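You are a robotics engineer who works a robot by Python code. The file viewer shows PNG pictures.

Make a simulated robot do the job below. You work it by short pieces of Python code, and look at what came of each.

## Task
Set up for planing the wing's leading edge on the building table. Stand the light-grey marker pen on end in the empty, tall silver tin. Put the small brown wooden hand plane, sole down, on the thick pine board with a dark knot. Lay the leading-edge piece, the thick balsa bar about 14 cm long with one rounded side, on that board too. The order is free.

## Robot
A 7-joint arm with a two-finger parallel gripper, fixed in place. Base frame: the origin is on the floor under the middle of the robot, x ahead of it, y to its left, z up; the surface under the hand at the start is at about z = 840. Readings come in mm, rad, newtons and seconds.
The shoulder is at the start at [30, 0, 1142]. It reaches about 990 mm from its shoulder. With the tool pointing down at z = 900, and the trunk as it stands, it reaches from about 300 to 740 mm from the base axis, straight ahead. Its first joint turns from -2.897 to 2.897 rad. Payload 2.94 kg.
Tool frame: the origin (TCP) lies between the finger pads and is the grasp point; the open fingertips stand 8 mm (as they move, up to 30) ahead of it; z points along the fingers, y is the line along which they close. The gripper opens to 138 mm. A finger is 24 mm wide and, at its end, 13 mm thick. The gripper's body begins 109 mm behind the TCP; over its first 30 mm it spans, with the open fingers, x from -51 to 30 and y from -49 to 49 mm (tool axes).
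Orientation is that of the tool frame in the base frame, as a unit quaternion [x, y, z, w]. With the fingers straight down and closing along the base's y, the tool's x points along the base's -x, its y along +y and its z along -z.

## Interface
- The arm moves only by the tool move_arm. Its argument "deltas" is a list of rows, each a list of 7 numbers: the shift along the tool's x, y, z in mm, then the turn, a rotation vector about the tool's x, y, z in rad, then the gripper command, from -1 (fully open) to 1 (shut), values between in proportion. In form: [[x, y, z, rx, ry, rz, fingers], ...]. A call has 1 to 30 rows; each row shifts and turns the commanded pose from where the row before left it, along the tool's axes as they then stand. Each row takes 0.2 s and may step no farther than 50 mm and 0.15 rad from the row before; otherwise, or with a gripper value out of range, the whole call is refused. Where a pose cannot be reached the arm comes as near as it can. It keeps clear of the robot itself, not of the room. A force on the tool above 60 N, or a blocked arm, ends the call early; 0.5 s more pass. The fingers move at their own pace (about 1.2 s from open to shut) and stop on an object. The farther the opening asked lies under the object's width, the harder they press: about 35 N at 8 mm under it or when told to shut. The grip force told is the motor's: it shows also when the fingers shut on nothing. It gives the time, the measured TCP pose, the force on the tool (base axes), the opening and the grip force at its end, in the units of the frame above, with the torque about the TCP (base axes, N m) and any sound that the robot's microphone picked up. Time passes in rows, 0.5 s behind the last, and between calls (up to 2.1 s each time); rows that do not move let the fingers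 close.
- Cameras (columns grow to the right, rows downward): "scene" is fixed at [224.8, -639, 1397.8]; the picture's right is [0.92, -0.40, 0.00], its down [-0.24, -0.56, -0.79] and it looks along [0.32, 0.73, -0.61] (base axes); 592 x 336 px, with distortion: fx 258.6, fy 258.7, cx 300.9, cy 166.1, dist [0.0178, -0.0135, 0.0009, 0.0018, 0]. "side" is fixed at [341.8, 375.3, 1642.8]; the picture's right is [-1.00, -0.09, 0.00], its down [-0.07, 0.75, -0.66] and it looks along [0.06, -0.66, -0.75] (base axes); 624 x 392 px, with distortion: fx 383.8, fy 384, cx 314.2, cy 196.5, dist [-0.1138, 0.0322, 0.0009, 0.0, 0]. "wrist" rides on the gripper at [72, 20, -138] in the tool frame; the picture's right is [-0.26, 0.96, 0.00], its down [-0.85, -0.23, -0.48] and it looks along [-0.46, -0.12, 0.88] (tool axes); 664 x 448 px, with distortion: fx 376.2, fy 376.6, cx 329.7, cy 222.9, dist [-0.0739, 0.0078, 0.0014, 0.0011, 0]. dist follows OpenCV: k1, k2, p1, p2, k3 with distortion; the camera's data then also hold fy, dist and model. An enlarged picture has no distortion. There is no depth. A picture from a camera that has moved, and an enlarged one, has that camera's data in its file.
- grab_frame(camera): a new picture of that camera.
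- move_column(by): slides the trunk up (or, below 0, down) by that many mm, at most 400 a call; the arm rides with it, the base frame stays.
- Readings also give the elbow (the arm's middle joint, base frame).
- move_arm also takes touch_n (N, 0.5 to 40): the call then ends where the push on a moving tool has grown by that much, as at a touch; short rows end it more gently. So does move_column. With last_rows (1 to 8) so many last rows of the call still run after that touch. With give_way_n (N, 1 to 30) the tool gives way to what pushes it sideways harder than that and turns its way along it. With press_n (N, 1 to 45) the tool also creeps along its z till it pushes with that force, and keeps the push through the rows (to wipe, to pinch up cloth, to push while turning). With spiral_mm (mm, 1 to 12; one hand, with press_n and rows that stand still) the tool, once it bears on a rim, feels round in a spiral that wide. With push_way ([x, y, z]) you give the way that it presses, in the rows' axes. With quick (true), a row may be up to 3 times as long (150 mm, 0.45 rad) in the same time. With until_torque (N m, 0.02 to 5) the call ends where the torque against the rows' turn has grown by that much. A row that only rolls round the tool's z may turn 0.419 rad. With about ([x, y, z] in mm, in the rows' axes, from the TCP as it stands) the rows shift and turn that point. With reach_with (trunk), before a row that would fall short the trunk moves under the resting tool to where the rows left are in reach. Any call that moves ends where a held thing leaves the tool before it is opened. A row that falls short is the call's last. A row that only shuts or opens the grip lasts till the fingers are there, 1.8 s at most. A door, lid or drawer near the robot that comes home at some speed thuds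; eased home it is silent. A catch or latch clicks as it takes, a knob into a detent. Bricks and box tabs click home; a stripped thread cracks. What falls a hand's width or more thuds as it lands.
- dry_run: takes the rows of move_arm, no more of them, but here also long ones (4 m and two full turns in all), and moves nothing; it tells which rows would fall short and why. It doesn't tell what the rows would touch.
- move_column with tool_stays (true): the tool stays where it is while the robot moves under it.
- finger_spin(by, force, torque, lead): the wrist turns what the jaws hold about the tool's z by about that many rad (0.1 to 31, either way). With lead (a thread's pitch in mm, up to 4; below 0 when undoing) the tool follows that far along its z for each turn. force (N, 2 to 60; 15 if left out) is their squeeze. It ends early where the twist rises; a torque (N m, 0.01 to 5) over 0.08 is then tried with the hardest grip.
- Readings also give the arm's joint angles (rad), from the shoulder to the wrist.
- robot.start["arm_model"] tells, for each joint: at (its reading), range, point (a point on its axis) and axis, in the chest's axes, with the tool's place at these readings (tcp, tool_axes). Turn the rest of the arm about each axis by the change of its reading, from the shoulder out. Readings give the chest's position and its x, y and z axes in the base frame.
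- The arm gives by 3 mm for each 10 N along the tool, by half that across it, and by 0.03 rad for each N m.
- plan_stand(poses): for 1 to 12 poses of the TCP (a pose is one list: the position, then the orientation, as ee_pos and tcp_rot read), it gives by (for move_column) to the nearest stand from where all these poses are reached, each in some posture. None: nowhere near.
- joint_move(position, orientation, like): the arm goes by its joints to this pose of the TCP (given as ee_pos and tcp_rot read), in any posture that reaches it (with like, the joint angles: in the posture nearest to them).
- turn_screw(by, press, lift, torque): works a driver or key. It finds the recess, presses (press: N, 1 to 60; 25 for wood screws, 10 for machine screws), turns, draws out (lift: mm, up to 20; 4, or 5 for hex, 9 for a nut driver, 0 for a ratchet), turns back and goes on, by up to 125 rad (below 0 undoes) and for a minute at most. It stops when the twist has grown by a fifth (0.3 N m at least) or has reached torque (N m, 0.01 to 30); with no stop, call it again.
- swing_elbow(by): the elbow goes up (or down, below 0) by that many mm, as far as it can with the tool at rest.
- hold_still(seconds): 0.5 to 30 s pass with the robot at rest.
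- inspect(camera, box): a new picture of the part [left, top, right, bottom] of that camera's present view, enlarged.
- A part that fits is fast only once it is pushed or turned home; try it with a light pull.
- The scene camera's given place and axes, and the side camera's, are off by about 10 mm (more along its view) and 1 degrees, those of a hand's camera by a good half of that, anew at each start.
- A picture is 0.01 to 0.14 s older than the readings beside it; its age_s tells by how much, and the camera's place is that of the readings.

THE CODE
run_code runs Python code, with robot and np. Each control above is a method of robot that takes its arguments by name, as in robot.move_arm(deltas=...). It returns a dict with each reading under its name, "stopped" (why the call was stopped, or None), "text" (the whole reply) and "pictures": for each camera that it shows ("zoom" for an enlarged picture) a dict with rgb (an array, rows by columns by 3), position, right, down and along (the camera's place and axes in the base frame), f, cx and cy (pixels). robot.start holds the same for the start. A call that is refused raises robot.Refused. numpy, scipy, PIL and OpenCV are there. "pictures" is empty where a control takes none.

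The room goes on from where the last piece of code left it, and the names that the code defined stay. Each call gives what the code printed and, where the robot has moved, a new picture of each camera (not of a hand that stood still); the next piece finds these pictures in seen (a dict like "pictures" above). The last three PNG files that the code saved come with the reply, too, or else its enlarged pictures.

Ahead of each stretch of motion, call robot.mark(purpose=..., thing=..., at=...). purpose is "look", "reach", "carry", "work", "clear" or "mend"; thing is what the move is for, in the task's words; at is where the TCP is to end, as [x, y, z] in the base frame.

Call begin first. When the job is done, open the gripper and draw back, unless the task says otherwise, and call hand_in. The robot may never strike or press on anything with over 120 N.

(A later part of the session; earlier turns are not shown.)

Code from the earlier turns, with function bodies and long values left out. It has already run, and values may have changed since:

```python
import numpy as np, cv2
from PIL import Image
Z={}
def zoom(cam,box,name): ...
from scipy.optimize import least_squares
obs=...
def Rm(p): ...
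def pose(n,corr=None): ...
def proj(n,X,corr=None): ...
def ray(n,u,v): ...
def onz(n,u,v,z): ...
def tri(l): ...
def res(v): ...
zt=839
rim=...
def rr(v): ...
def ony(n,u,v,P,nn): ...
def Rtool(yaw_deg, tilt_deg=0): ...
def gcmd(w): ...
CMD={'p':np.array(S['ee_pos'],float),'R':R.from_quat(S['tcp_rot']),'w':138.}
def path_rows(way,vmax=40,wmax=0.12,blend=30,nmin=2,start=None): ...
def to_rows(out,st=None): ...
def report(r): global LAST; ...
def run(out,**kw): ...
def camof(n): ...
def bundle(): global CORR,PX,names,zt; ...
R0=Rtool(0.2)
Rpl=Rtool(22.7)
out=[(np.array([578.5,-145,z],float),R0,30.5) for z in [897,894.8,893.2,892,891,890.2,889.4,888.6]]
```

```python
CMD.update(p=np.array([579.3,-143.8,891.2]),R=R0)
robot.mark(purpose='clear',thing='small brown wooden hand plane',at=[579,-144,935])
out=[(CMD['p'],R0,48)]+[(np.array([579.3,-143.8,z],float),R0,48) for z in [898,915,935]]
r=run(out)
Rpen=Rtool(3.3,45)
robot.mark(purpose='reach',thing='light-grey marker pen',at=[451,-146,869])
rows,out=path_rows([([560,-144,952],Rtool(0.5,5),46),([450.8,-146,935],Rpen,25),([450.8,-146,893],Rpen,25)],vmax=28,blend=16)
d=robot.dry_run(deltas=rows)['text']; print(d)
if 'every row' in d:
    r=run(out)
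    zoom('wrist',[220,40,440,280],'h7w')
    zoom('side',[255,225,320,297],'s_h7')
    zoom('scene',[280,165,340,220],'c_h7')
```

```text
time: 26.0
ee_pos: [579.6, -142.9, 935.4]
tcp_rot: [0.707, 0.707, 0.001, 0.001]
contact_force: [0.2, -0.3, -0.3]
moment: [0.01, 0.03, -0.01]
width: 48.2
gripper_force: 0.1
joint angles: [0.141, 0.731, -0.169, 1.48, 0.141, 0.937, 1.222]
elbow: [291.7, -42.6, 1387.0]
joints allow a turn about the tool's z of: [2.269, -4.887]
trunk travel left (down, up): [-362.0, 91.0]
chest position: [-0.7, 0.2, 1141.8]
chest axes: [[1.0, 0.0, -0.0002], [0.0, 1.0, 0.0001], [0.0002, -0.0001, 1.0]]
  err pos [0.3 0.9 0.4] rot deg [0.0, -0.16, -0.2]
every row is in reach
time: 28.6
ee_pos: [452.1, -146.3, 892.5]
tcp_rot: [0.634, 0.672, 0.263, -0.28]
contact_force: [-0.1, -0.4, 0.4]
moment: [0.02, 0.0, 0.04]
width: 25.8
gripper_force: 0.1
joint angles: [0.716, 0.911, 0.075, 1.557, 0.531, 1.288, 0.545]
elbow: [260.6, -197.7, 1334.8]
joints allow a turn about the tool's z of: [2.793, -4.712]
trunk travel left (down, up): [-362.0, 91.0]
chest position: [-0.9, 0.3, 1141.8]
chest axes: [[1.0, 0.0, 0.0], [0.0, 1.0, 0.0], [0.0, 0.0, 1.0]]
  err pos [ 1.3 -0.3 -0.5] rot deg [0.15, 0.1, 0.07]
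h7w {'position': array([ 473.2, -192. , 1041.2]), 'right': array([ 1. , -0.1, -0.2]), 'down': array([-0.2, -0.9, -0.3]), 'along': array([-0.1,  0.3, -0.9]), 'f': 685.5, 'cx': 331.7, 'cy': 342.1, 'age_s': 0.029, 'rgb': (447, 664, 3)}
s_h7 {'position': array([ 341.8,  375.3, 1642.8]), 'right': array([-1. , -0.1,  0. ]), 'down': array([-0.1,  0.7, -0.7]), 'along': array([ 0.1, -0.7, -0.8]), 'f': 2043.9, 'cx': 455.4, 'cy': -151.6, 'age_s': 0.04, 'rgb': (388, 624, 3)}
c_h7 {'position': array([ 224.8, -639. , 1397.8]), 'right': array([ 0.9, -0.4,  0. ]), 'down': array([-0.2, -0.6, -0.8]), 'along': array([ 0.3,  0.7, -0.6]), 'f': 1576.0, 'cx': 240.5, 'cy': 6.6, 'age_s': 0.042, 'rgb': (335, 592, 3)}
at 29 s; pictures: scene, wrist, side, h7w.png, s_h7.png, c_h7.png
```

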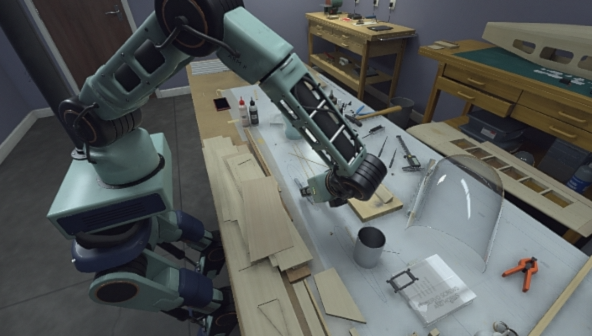

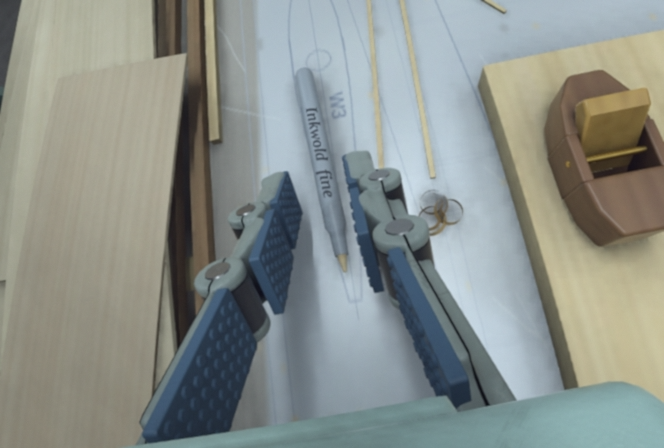

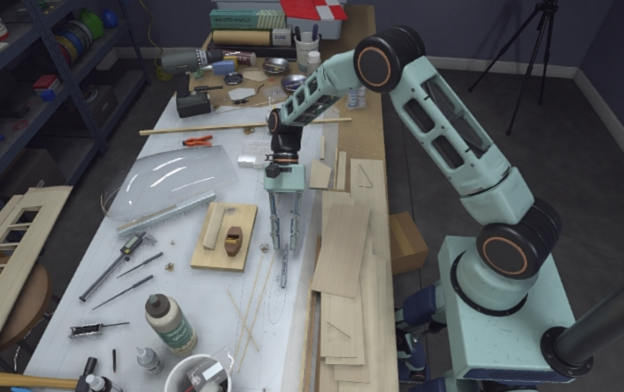

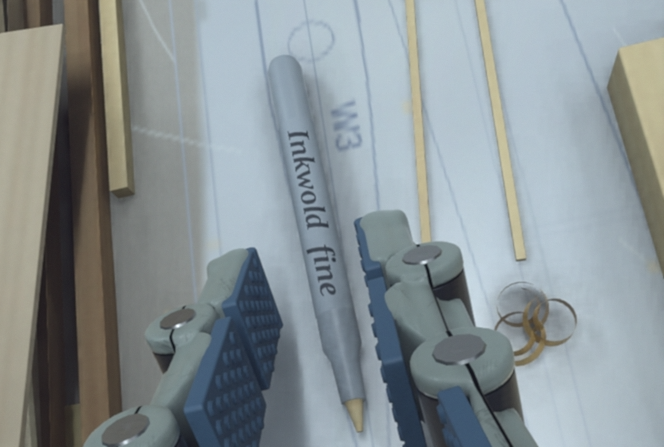

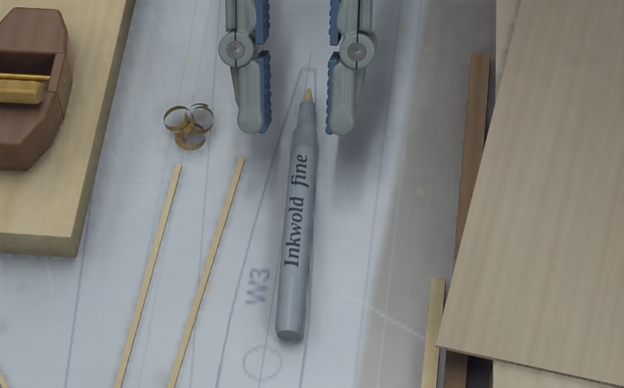

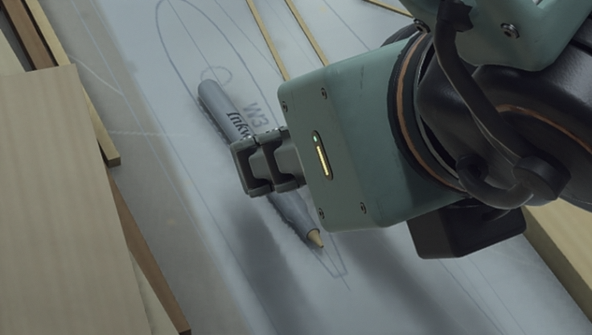

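```python
obs['pentip']+=[('h7w',360,431),('h5pen',262,412)]
obs['st2']+=[('h7w',520,260),('h5pen',454,321)]
obs['st1']+=[('h5pen',359,326)]
obs['st4']+=[('h5w',473,35)]
obs['D']+=[('h7w',619,48)]
obs['Db']+=[('h7w',608,85)]
obs['st3']+=[('h2w',554,195),('h3w',566,208)]
bundle()
print('pen',onz('h7w',283,60,zt+6),onz('h7w',360,431,zt+6),'sides',onz('h7w',322,345,zt+6),onz('h7w',361,337,zt+6))
rim['h1w2']=[(447,352),(575,325),(522,292),(503,387)]
s=least_squares(rr,[490,-360,930,32]); print('tin',s.x,s.fun); TIN=s.x
```

```text
cost 53.84294179154331 
 [[ 5.8  4.4  0.2]
 [ 0.8  2.4 -6.1]
 [ 2.3  1.4 17.2]] 
 [[-0.4 -0.3  0.6]
 [ 0.1  0.6  0.4]
 [-0.4 -1.6  0.5]] table 838.1868463308277 0.5620384653711216 
finger [[ 13.2  29.7  -7. ]
 [ 12.5  30.8 -45.9]
 [ 11.6  16.2  29.5]] [0.6 0.3 1.1 0.6 0.3 0.9 0.3 0.2 0.9]
pentip [ 451.8 -166.   844.8] [0.2 0.4 0.5] [0.4 0.6 1.3 0.6 0.6]
A [ 544.7 -270.1  856.2] [0.5 0.5 0.7] [0.5 0.6 1.3 0.6]
B [ 674. -270.  856.] [0.7 0.7 0.8] [0.5 0.5 1.1]
C [674.4 -71.  856.1] [0.6 0.6 0.7] [0.6 1.1 0.7]
D [544.6 -70.8 856.3] [0.4 0.6 0.6] [1.3 1.  0.9]
Ab [ 545.5 -269.9  838.3] [0.6 0.5 0.8] [0.4 0.3 0.4]
Db [545.1 -70.8 838.7] [0.4 0.6 0.7] [1.6 0.6 1. ]
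st1 [ 478.6 -128.1  839.9] [0.3 0.4 0.6] [0.4 0.8 0.3 0.2]
st2 [ 507.1 -122.3  839.7] [0.3 0.5 0.5] [1.2 0.7 2.4 1.6]
st3 [ 497.3 -262.7  839.7] [0.3 0.4 0.7] [0.7 0.7 0.3 1.4 3.7 2.3]
st4 [477.2 112.8 842.1] [0.3 0.4 0.7] [0.6 1.9 0.7 1.1]
barT- [ 417.3 -342.9  860.3] [0.3 0.4 0.8] [0.4 0.5 0.4]
barT+ [ 413.  -207.7  860.2] [0.3 0.4 0.7] [0.5 0.2 0.8]
plF- [443.9  11.1 862.1] [0.4 0.5 0.8] [1.2 2.5 1.8]
plF+ [462.9  18.5 861.2] [0.4 0.5 0.8] [1.8 1.9 1.8]
plR- [417.9  80.9 860.9] [0.4 0.5 0.8] [0.4 0.5]
plR+ [431.7  86.6 861.2] [0.4 0.5 0.8] [0.6 0.8]
sheet [ 373.4 -328.2  864.4] [0.3 0.3 0.7] [0.8 1.  0.3 1.1]
quad1 [ 414.1 -479.7  844.3] [0.6 1.1 1.5] [0.8 0.4 1.7]
quad2 [ 411.4 -355.3  846.1] [0.3 0.4 0.7] [1.4 0.6 1.1 1. ]
top [ 344.2 -282.3  867.4] [0.3 0.3 0.8] [0.5 0.3 1.2 0.8]
pin [ 573.2 -381.2  838.6] [0.6 0.7 0.7] [0.4 0.4 0.3]
pen [444.3 -35.5 844.2] [ 451.5 -166.   844.2] sides [ 444.  -138.5  844.2] [ 456.  -138.3  844.2]
tin [ 498.3 -359.6  914.6   29.4] [ 0.   0.8 -0.6 -0.6 -0.4 -0.4  0.9  1.1  0.5 -0.3  0.3  0.4 -0.4 -0.3  0.1 -0.6  0.  -0.5]
at 29 s; pictures: none, as the robot has not moved
```

```python
out=[(np.array([450.0,-145,z],float),Rpen,21) for z in [888,882,877,873.5,871,869.3,868.2]]
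r=run(out,touch_n=3)
if not r['stopped']:
    r=run([(CMD['p'],CMD['R'],4)]*2)
zoom('wrist',[220,20,440,280],'h8w')
zoom('side',[255,225,320,297],'s_h8')
zoom('scene',[280,165,340,220],'c_h8')
```

```text
time: 30.3
ee_pos: [450.2, -145.8, 869.2]
tcp_rot: [0.634, 0.672, 0.263, -0.28]
contact_force: [0.4, -0.2, 1.9]
moment: [0.01, -0.01, -0.03]
width: 21.0
gripper_force: 0.5
joint angles: [0.716, 0.955, 0.075, 1.553, 0.534, 1.253, 0.522]
elbow: [269.8, -201.5, 1321.4]
joints allow a turn about the tool's z of: [2.793, -4.712]
trunk travel left (down, up): [-362.0, 91.0]
chest position: [-1.0, 0.3, 1141.9]
chest axes: [[1.0, 0.0, 0.0001], [0.0, 1.0, 0.0], [-0.0001, 0.0, 1.0]]
  err pos [ 0.2 -0.8  1. ] rot deg [0.15, 0.1, 0.07]
time: 31.3
ee_pos: [451.4, -144.1, 868.0]
tcp_rot: [0.634, 0.672, 0.263, -0.28]
contact_force: [0.4, 0.4, 0.7]
mean force: [0.22, -0.41, 1.32]
moment: [-0.01, 0.01, -0.01]
width: 11.3
gripper_force: 23.4
joint angles: [0.716, 0.956, 0.075, 1.555, 0.534, 1.253, 0.52]
elbow: [269.8, -201.5, 1321.4]
joints allow a turn about the tool's z of: [2.793, -4.712]
trunk travel left (down, up): [-362.0, 91.0]
chest position: [-0.9, 0.3, 1141.8]
chest axes: [[1.0, 0.0, 0.0], [0.0, 1.0, 0.0], [0.0, 0.0, 1.0]]
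  err pos [ 1.4  0.9 -0.2] rot deg [0.15, 0.1, 0.07]
h8w {'position': array([ 471. , -190.5, 1017.4]), 'right': array([ 1. , -0.1, -0.2]), 'down': array([-0.2, -0.9, -0.3]), 'along': array([-0.1,  0.3, -0.9]), 'f': 630.4, 'cx': 331.8, 'cy': 350.5, 'age_s': 0.049, 'rgb': (447, 664, 3)}
s_h8 {'position': array([ 341.8,  375.3, 1642.8]), 'right': array([-1. , -0.1,  0. ]), 'down': array([-0.1,  0.7, -0.7]), 'along': array([ 0.1, -0.7, -0.8]), 'f': 2043.9, 'cx': 455.4, 'cy': -151.6, 'age_s': 0.027, 'rgb': (388, 624, 3)}
c_h8 {'position': array([ 224.8, -639. , 1397.8]), 'right': array([ 0.9, -0.4,  0. ]), 'down': array([-0.2, -0.6, -0.8]), 'along': array([ 0.3,  0.7, -0.6]), 'f': 1576.0, 'cx': 240.5, 'cy': 6.6, 'age_s': 0.029, 'rgb': (335, 592, 3)}
at 31 s; pictures: scene, wrist, side, h8w.png, s_h8.png, c_h8.png
```

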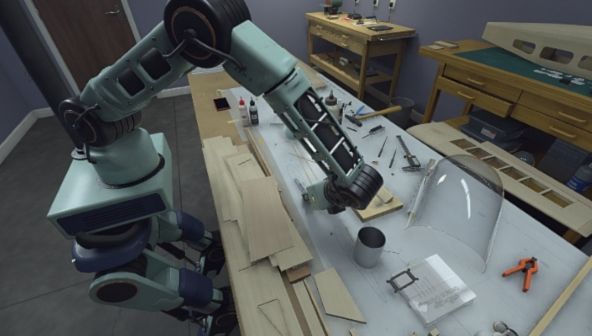

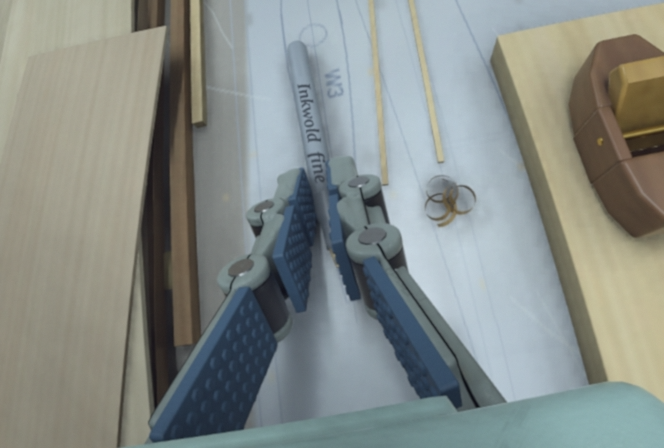

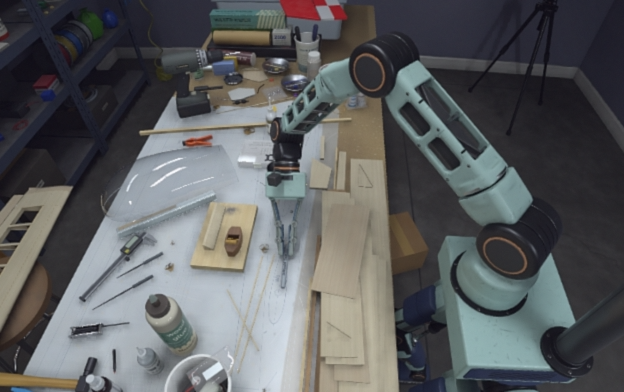

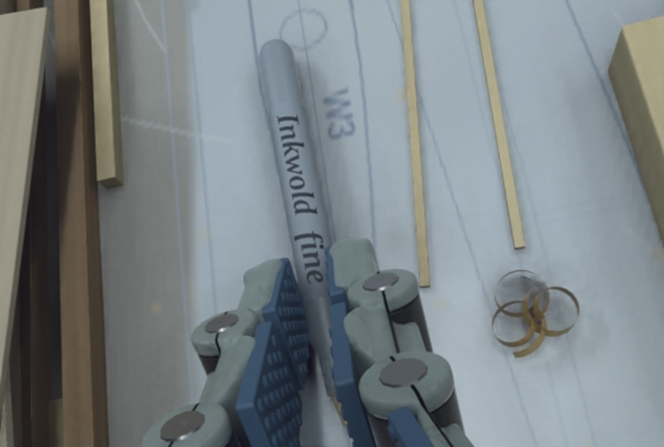

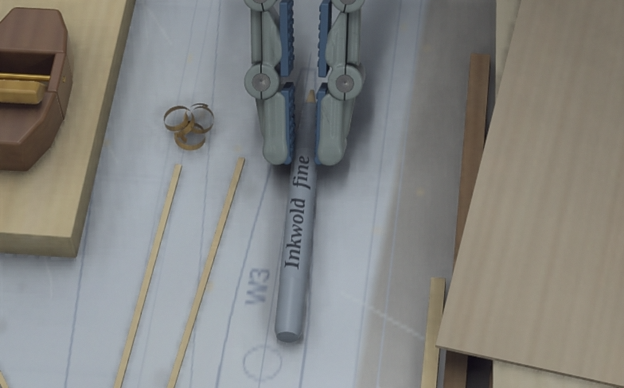

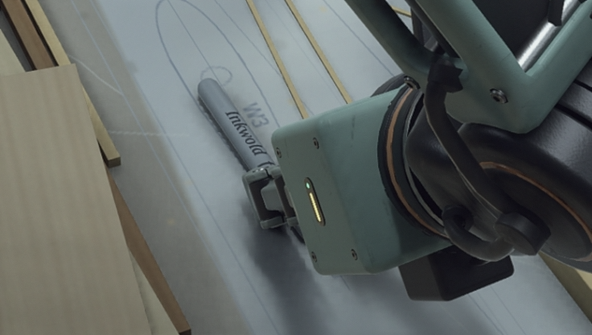

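```python
Rup=Rtool(3.3,-45)
robot.mark(purpose='carry',thing='light-grey marker pen',at=[497,-336,947])
rows,out=path_rows([([450,-146,910],Rpen,4),([468,-225,1020],Rtool(3.3,0),4),([496.5,-336.3,1066],Rup,4),([496.5,-336.3,1040],Rup,4)],vmax=28,wmax=0.11,blend=16)
d=robot.dry_run(deltas=rows)['text']; print(len(rows),d)
if 'every row' in d:
    r=run(out)
    zoom('wrist',[220,20,440,280],'h9w')
    zoom('side',[240,115,320,200],'s_h9')
    zoom('scene',[335,165,420,275],'c_h9')
```

```text
19 every row is in reach
time: 35.6
ee_pos: [495.9, -335.7, 1040.3]
tcp_rot: [0.635, 0.671, -0.263, 0.278]
contact_force: [0.2, 0.6, -0.5]
moment: [0.03, 0.02, -0.06]
width: 11.3
gripper_force: 23.9
joint angles: [-0.126, 0.545, -0.548, 1.833, -0.775, 0.668, 1.785]
elbow: [241.6, 5.7, 1437.6]
joints allow a turn about the tool's z of: [2.618, -5.061]
trunk travel left (down, up): [-362.0, 91.0]
chest position: [-1.0, 0.3, 1141.9]
chest axes: [[1.0, 0.0, 0.0001], [0.0, 1.0, 0.0], [-0.0001, 0.0, 1.0]]
  err pos [-0.6  0.6  0.3] rot deg [-0.0, -0.01, -0.14]
h9w {'position': array([ 506.7, -184.7, 1086.8]), 'right': array([ 1. , -0.1,  0.2]), 'down': array([-0.2, -0.3,  0.9]), 'along': array([-0.1, -1. , -0.3]), 'f': 630.4, 'cx': 331.8, 'cy': 350.5, 'age_s': 0.038, 'rgb': (447, 664, 3)}
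s_h9 {'position': array([ 341.8,  375.3, 1642.8]), 'right': array([-1. , -0.1,  0. ]), 'down': array([-0.1,  0.7, -0.7]), 'along': array([ 0.1, -0.7, -0.8]), 'f': 1738.6, 'cx': 468.2, 'cy': 372.6, 'age_s': 0.049, 'rgb': (388, 624, 3)}
c_h9 {'position': array([ 224.8, -639. , 1397.8]), 'right': array([ 0.9, -0.4,  0. ]), 'down': array([-0.2, -0.6, -0.8]), 'along': array([ 0.3,  0.7, -0.6]), 'f': 789.8, 'cx': 63.3, 'cy': 3.5, 'age_s': 0.018, 'rgb': (335, 592, 3)}
at 36 s; pictures: scene, wrist, side, h9w.png, s_h9.png, c_h9.png
```

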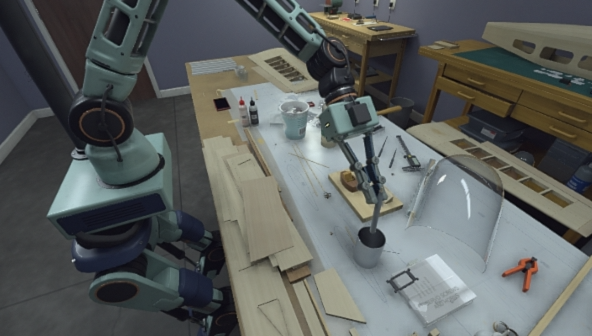

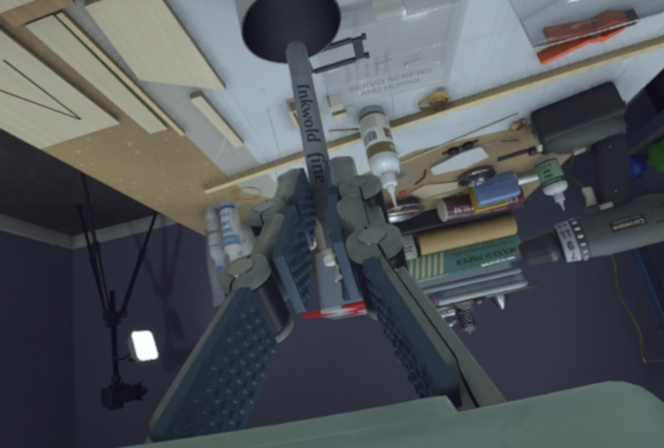

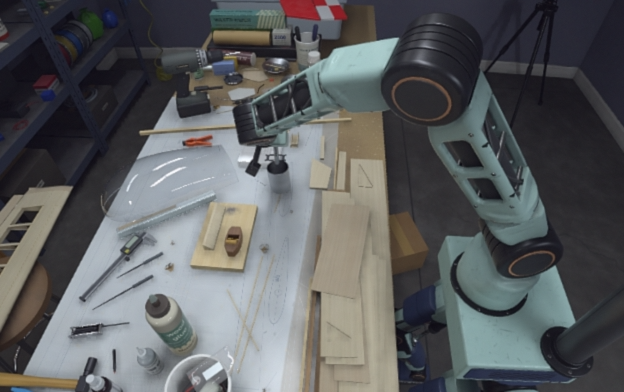

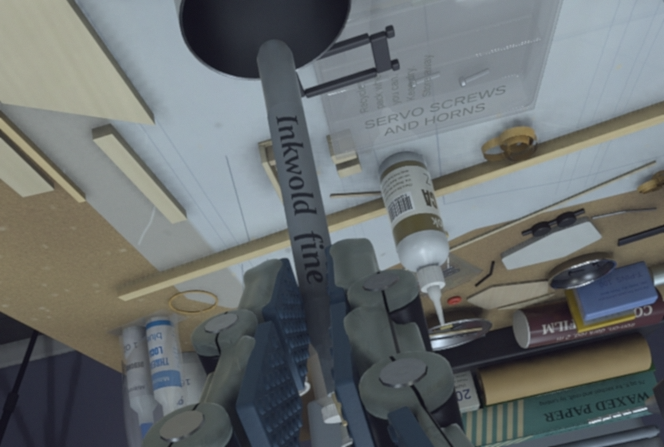

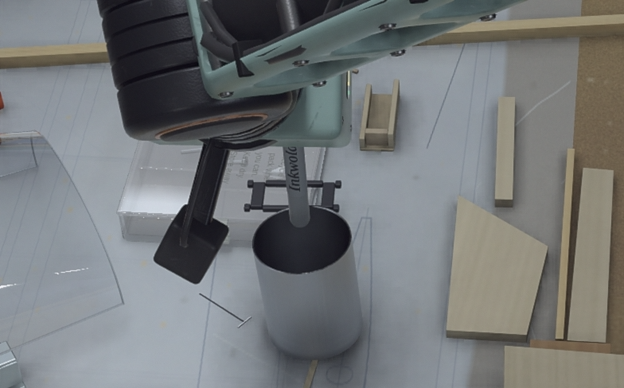

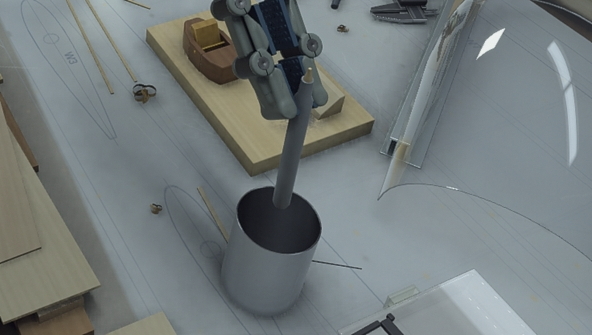

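```python
print('pen end',tri([('s_h9',300,219),('c_h9',281,202),('h9w',274,46)]),'tin',TIN)
rows,out=path_rows([([496.8,-336.5,955],Rup,4)],vmax=18)
r=run(out)
if not r['stopped']:
    out=[(np.array([496.8,-336.5,z],float),Rup,4) for z in [952.5,950.5,949,948,947,946.2,945.4,944.6]]
    r=run(out,touch_n=2)
zoom('wrist',[200,20,440,280],'h10w')
zoom('side',[240,125,320,200],'s_h10')
zoom('scene',[335,195,420,275],'c_h10')
```

```text
pen end [ 498.3 -358.5  932.1] tin [ 498.3 -359.6  914.6   29.4]
time: 37.2
ee_pos: [497.9, -336.4, 957.1]
tcp_rot: [0.636, 0.67, -0.264, 0.277]
contact_force: [0.5, 0.1, 0.3]
moment: [0.0, 0.0, 0.02]
width: 11.3
gripper_force: 24.0
joint angles: [-0.148, 0.733, -0.59, 1.861, -0.808, 0.508, 1.95]
elbow: [291.7, 18.7, 1389.4]
joints allow a turn about the tool's z of: [2.618, -5.236]
trunk travel left (down, up): [-362.0, 91.0]
chest position: [-0.9, 0.3, 1141.9]
chest axes: [[1.0, 0.0, -0.0001], [0.0, 1.0, 0.0], [0.0001, 0.0, 1.0]]
  err pos [1.1 0.1 2.1] rot deg [-0.01, 0.08, -0.35]
time: 38.2
ee_pos: [496.1, -337.0, 954.3]
tcp_rot: [0.635, 0.671, -0.263, 0.278]
contact_force: [0.1, 0.8, 0.4]
moment: [0.02, 0.01, 0.04]
width: 11.3
gripper_force: 23.7
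joint angles: [-0.152, 0.738, -0.592, 1.864, -0.808, 0.499, 1.955]
elbow: [293.4, 21.6, 1389.3]
joints allow a turn about the tool's z of: [2.618, -5.236]
trunk travel left (down, up): [-362.0, 91.0]
chest position: [-0.9, 0.3, 1141.8]
chest axes: [[1.0, 0.0, 0.0], [0.0, 1.0, 0.0], [0.0, 0.0, 1.0]]
stopped in row 3: the force on the tool changed by as much as was asked; the commanded pose now lies on the row's line, as far along as the tool got
  err pos [-0.7 -0.5  9.7] rot deg [-0.0, -0.01, -0.14]
h10w {'position': array([ 507.1, -185.7, 1000.9]), 'right': array([ 1. , -0.1,  0.2]), 'down': array([-0.2, -0.3,  0.9]), 'along': array([-0.1, -1. , -0.3]), 'f': 628.7, 'cx': 349.4, 'cy': 350.7, 'age_s': 0.031, 'rgb': (447, 664, 3)}
s_h10 {'position': array([ 341.8,  375.3, 1642.8]), 'right': array([-1. , -0.1,  0. ]), 'down': array([-0.1,  0.7, -0.7]), 'along': array([ 0.1, -0.7, -0.8]), 'f': 1971.8, 'cx': 489.2, 'cy': 370.5, 'age_s': 0.042, 'rgb': (388, 624, 3)}
c_h10 {'position': array([ 224.8, -639. , 1397.8]), 'right': array([ 0.9, -0.4,  0. ]), 'down': array([-0.2, -0.6, -0.8]), 'along': array([ 0.3,  0.7, -0.6]), 'f': 1085.5, 'cx': -23.6, 'cy': -120.4, 'age_s': 0.045, 'rgb': (335, 592, 3)}
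at 38 s; pictures: scene, wrist, side, h10w.png, s_h10.png, c_h10.png
```

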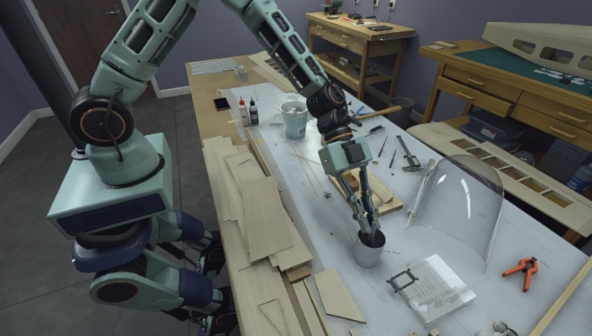

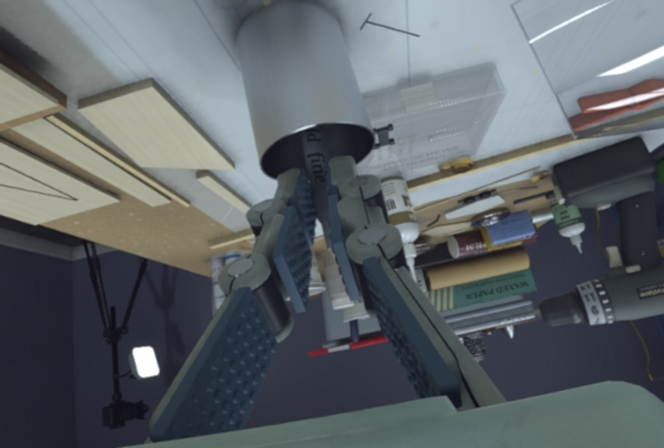

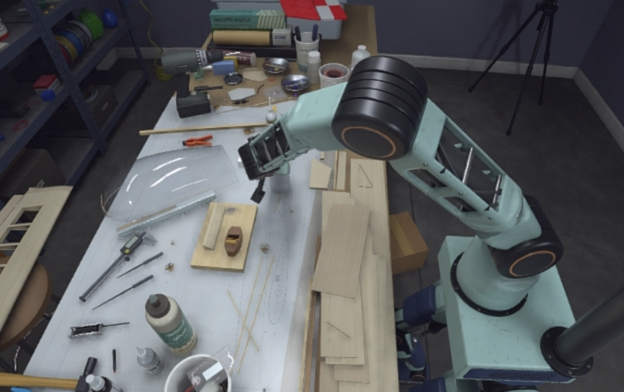

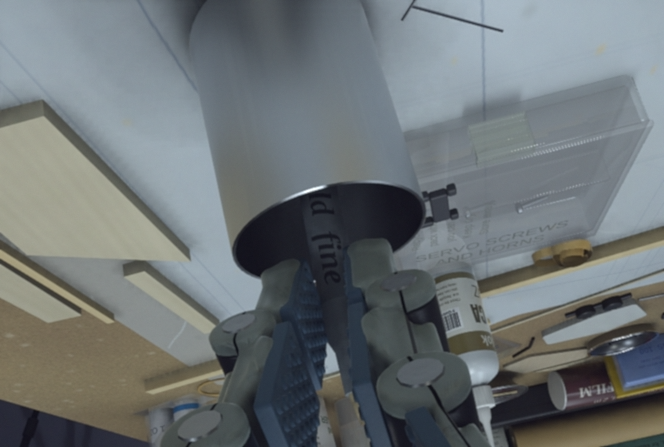

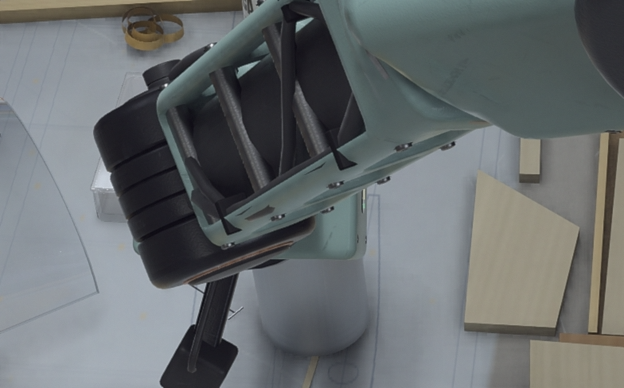

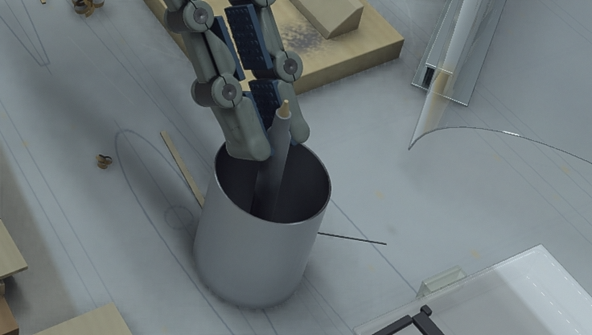

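```python
for uv in [(102,176),(80,171),(125,171)]:
    print([(z,round(float(np.hypot(*(onz('wtin',*uv,z)[:2]-TIN[:2]))),1)) for z in [838,840,842,844,846,848]])
Image.fromarray(cv2.resize(Z['wtin']['rgb'][60:260,10:190],None,fx=4,fy=4,interpolation=cv2.INTER_CUBIC)).save('tinfloor.png')
print(tri([('c_h10',286,101),('c_h9',309,68)]) if 0 else '', proj('h10w',[TIN[0],TIN[1]+29.4,TIN[2]]),proj('h10w',[TIN[0]-29.4,TIN[1],TIN[2]]),proj('h10w',[TIN[0]+29.4,TIN[1],TIN[2]]))
```

```text
[(838, 26.7), (840, 25.7), (842, 24.7), (844, 23.7), (846, 22.7), (848, 21.7)]
[(838, 26.8), (840, 25.9), (842, 25.0), (844, 24.1), (846, 23.2), (848, 22.4)]
[(838, 26.9), (840, 26.1), (842, 25.3), (844, 24.4), (846, 23.6), (848, 22.8)]
 [308.7 179.2] [235.8 252.9] [422.9 206.7]
at 38 s; pictures: tinfloor.png
```

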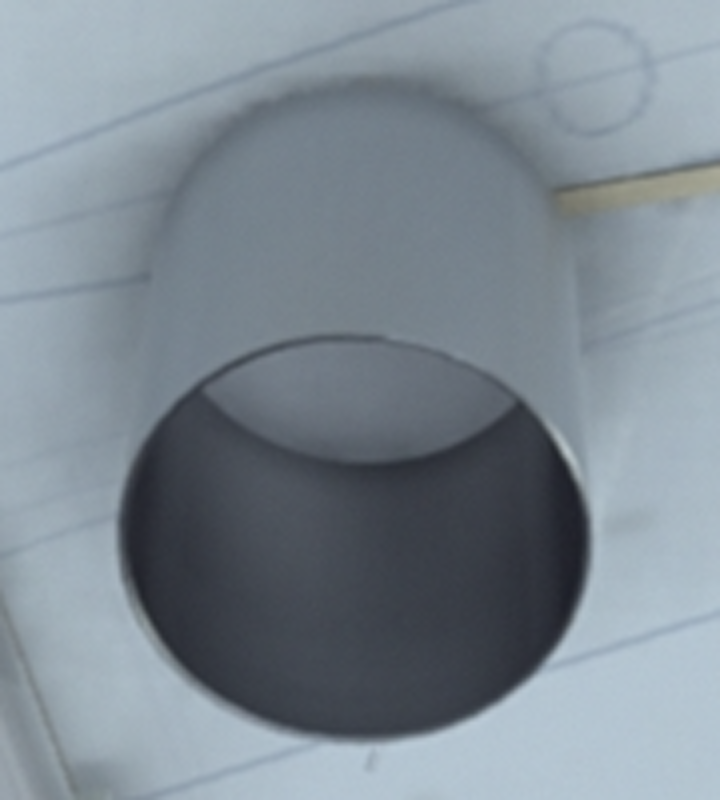

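```python
CMD.update(p=np.array([496.8,-336.5,954.2]),R=Rup)
out=[(np.array([496.8,-336.5,z],float),Rup,4) for z in [952.2,950.5,949.2,948.2,947.4,946.6]]
r=run(out,touch_n=3)
zoom('wrist',[200,20,440,280],'h11w')
zoom('scene',[335,195,420,275],'c_h11')
```

```text
time: 39.3
ee_pos: [496.1, -336.9, 954.2]
tcp_rot: [0.635, 0.671, -0.263, 0.278]
contact_force: [0.6, 0.3, 0.6]
moment: [-0.01, -0.03, -0.01]
width: 11.3
gripper_force: 24.1
joint angles: [-0.154, 0.738, -0.593, 1.864, -0.808, 0.499, 1.955]
elbow: [293.4, 21.6, 1389.3]
joints allow a turn about the tool's z of: [2.618, -5.236]
trunk travel left (down, up): [-362.0, 91.0]
chest position: [-0.9, 0.4, 1141.8]
chest axes: [[1.0, 0.0, 0.0], [0.0, 1.0, -0.0001], [0.0, 0.0001, 1.0]]
stopped in row 3: the force on the tool changed by as much as was asked; the commanded pose now lies on the row's line, as far along as the tool got
  err pos [-0.7 -0.4  7.6] rot deg [-0.0, -0.01, -0.14]
h11w {'position': array([ 507. , -185.5, 1000.8]), 'right': array([ 1. , -0.1,  0.2]), 'down': array([-0.2, -0.3,  0.9]), 'along': array([-0.1, -1. , -0.3]), 'f': 628.7, 'cx': 349.4, 'cy': 350.7, 'age_s': 0.019, 'rgb': (447, 664, 3)}
c_h11 {'position': array([ 224.8, -639. , 1397.8]), 'right': array([ 0.9, -0.4,  0. ]), 'down': array([-0.2, -0.6, -0.8]), 'along': array([ 0.3,  0.7, -0.6]), 'f': 1085.5, 'cx': -23.6, 'cy': -120.4, 'age_s': 0.033, 'rgb': (335, 592, 3)}
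at 39 s; pictures: scene, wrist, side, h11w.png, c_h11.png
```

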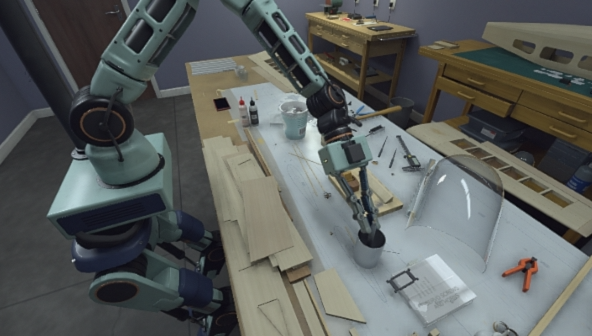

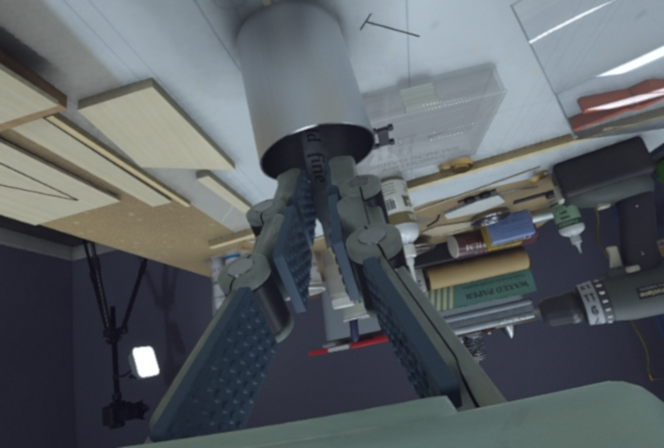

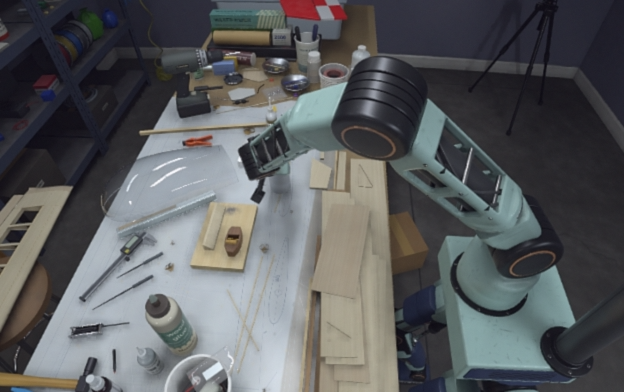

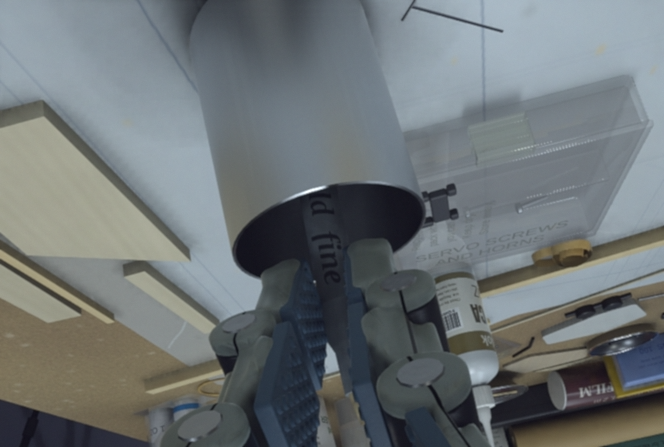

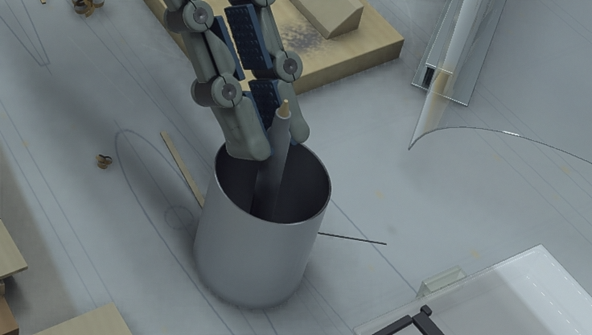

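```python
CMD.update(p=np.array([496.6,-336.6,954.1]),R=Rup)
p0=CMD['p'].copy(); back=-Rup.apply([0,0,1])
pend=p0+back*60+np.array([-8,45,90])
robot.mark(purpose='clear',thing='light-grey marker pen',at=[round(float(v)) for v in pend])
pre=[(p0,Rup,26)]
rows,out=path_rows([(p0+back*60,Rup,28),(pend,Rup,138)],vmax=22,blend=14,start={'p':p0,'R':Rup,'w':26})
r=run(pre+out)
zoom('scene',[335,195,420,275],'c_h12')
zoom('scene',[315,150,415,230],'c_h12b')
zoom('side',[175,140,320,280],'s_h12')
```

```text
time: 42.1
ee_pos: [485.1, -249.5, 1087.1]
tcp_rot: [0.635, 0.672, -0.261, 0.277]
contact_force: [-0.5, 0.4, -0.6]
moment: [0.01, 0.0, 0.03]
width: 137.5
gripper_force: 0.1
joint angles: [-0.349, 0.393, -0.583, 1.897, -0.749, 0.857, 1.827]
elbow: [190.5, 38.9, 1465.0]
joints allow a turn about the tool's z of: [2.618, -5.061]
trunk travel left (down, up): [-362.0, 91.0]
chest position: [-1.0, 0.3, 1141.9]
chest axes: [[1.0, 0.0, 0.0002], [0.0, 1.0, 0.0], [-0.0002, 0.0, 1.0]]
  err pos [-1.1 -0.3  0.6] rot deg [0.25, -0.04, -0.03]
c_h12 {'position': array([ 224.8, -639. , 1397.8]), 'right': array([ 0.9, -0.4,  0. ]), 'down': array([-0.2, -0.6, -0.8]), 'along': array([ 0.3,  0.7, -0.6]), 'f': 1085.5, 'cx': -23.6, 'cy': -120.4, 'age_s': 0.02, 'rgb': (335, 592, 3)}
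c_h12b {'position': array([ 224.8, -639. , 1397.8]), 'right': array([ 0.9, -0.4,  0. ]), 'down': array([-0.2, -0.6, -0.8]), 'along': array([ 0.3,  0.7, -0.6]), 'f': 1083.1, 'cx': 28.7, 'cy': 67.3, 'age_s': 0.02, 'rgb': (335, 592, 3)}
s_h12 {'position': array([ 341.8,  375.3, 1642.8]), 'right': array([-1. , -0.1,  0. ]), 'down': array([-0.1,  0.7, -0.7]), 'along': array([ 0.1, -0.7, -0.8]), 'f': 1045.5, 'cx': 497.3, 'cy': 156.7, 'age_s': 0.018, 'rgb': (388, 624, 3)}
at 42 s; pictures: scene, wrist, side, c_h12.png, c_h12b.png, s_h12.png
```

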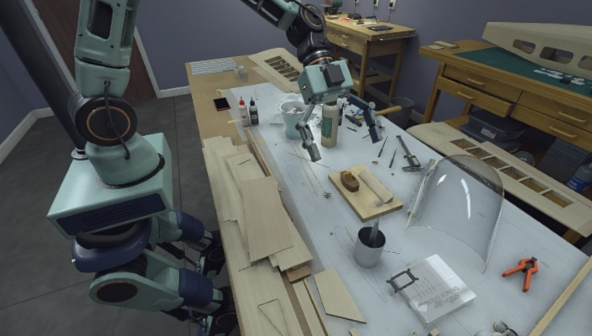

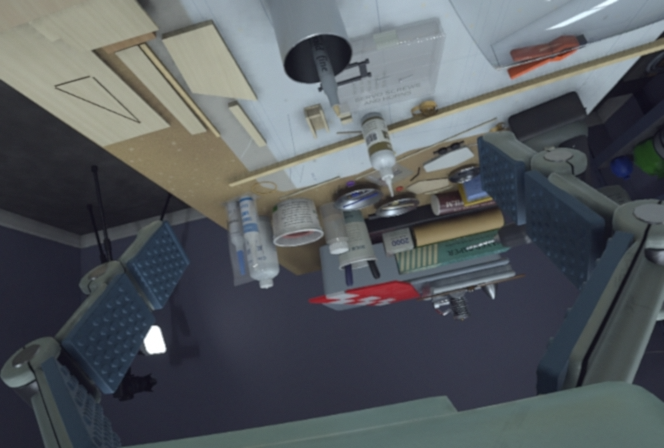

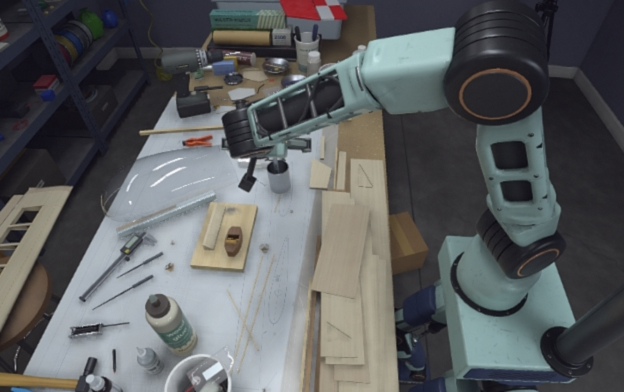

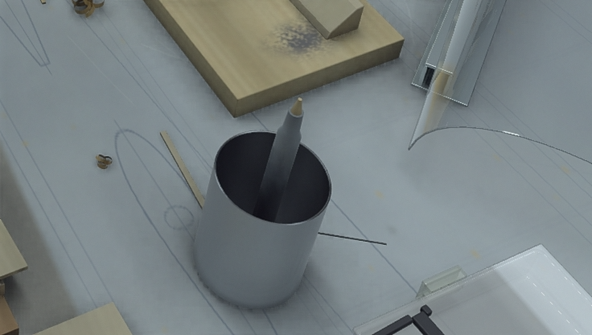

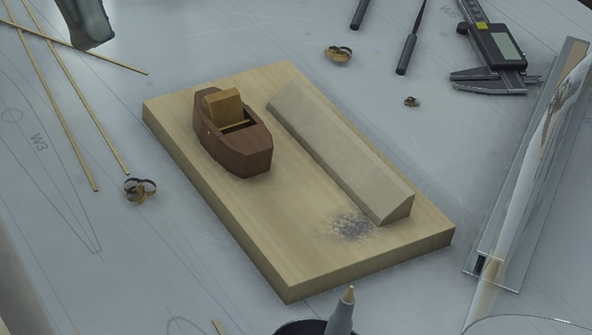

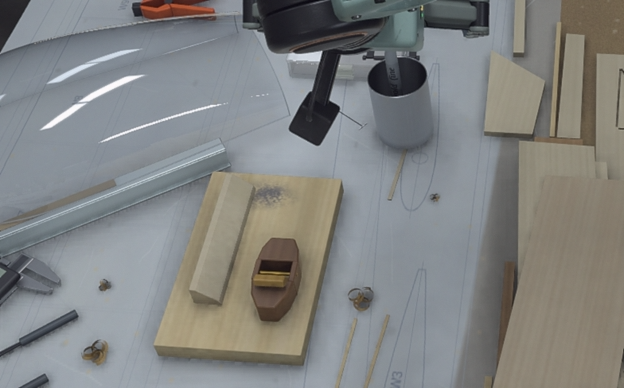

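```python
r=robot.hold_still(seconds=1.5); print(r['text'])
zoom('scene',[335,195,420,275],'c_h13')
zoom('wrist',[250,0,400,130],'h13w')
```

```text
time: 43.6
ee_pos: [485.2, -249.8, 1086.6]
tcp_rot: [0.635, 0.672, -0.261, 0.277]
contact_force: [-0.1, -0.8, 0.0]
mean force: [0.02, 0.03, 0.15]
moment: [0.0, 0.01, -0.03]
width: 137.5
gripper_force: 0.1
joint angles: [-0.349, 0.394, -0.583, 1.897, -0.749, 0.857, 1.827]
elbow: [191.4, 36.7, 1462.7]
trunk travel left (down, up): [-362.0, 91.0]
chest position: [-0.9, 0.3, 1141.9]
chest axes: [[1.0, 0.0, 0.0], [0.0, 1.0, 0.0], [0.0, 0.0, 1.0]]
c_h13 {'position': array([ 224.8, -639. , 1397.8]), 'right': array([ 0.9, -0.4,  0. ]), 'down': array([-0.2, -0.6, -0.8]), 'along': array([ 0.3,  0.7, -0.6]), 'f': 1085.5, 'cx': -23.6, 'cy': -120.4, 'age_s': 0.022, 'rgb': (335, 592, 3)}
h13w {'position': array([ 496.2, -100.1, 1134.1]), 'right': array([ 1. , -0.1,  0.2]), 'down': array([-0.2, -0.3,  0.9]), 'along': array([-0.1, -1. , -0.3]), 'f': 1227.8, 'cx': 348.6, 'cy': 751.4, 'age_s': 0.042, 'rgb': (447, 664, 3)}
at 44 s; pictures: scene, wrist, side, c_h13.png, h13w.png
```

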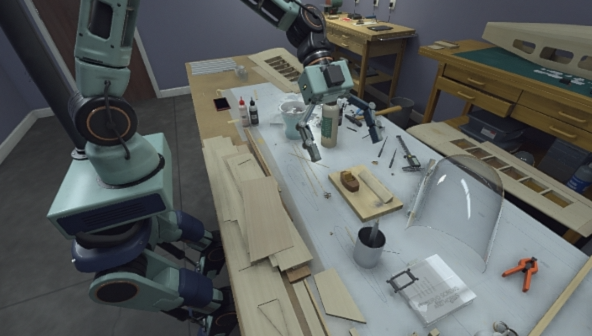

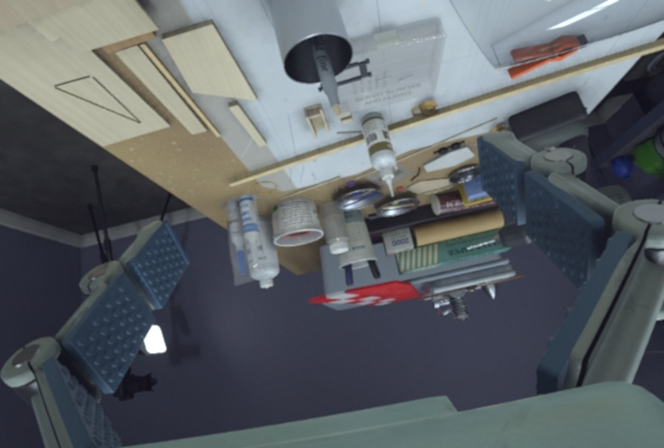

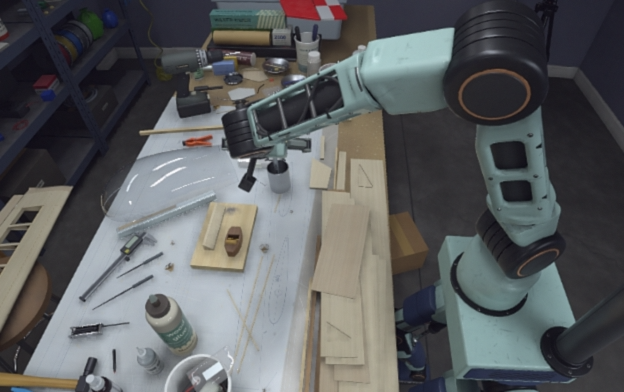

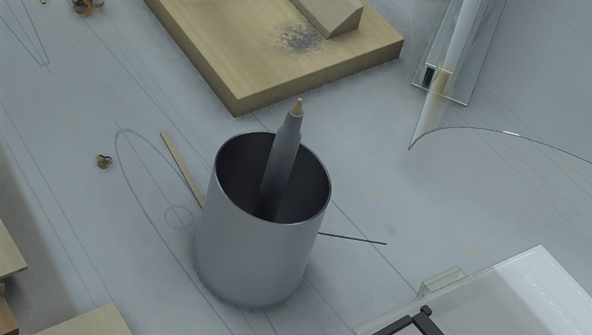

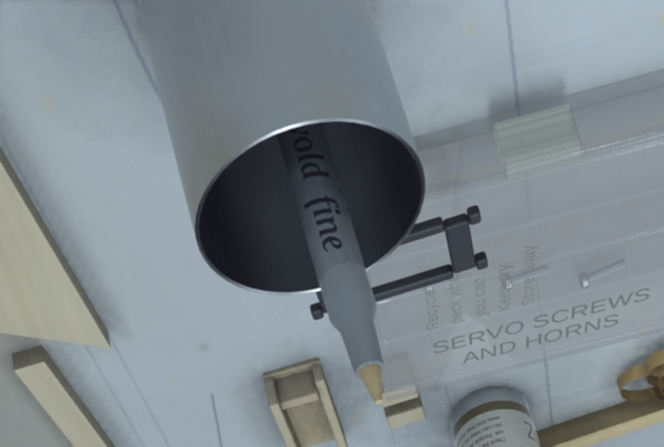

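Request:
hand_in()

```text
Handed in.
```

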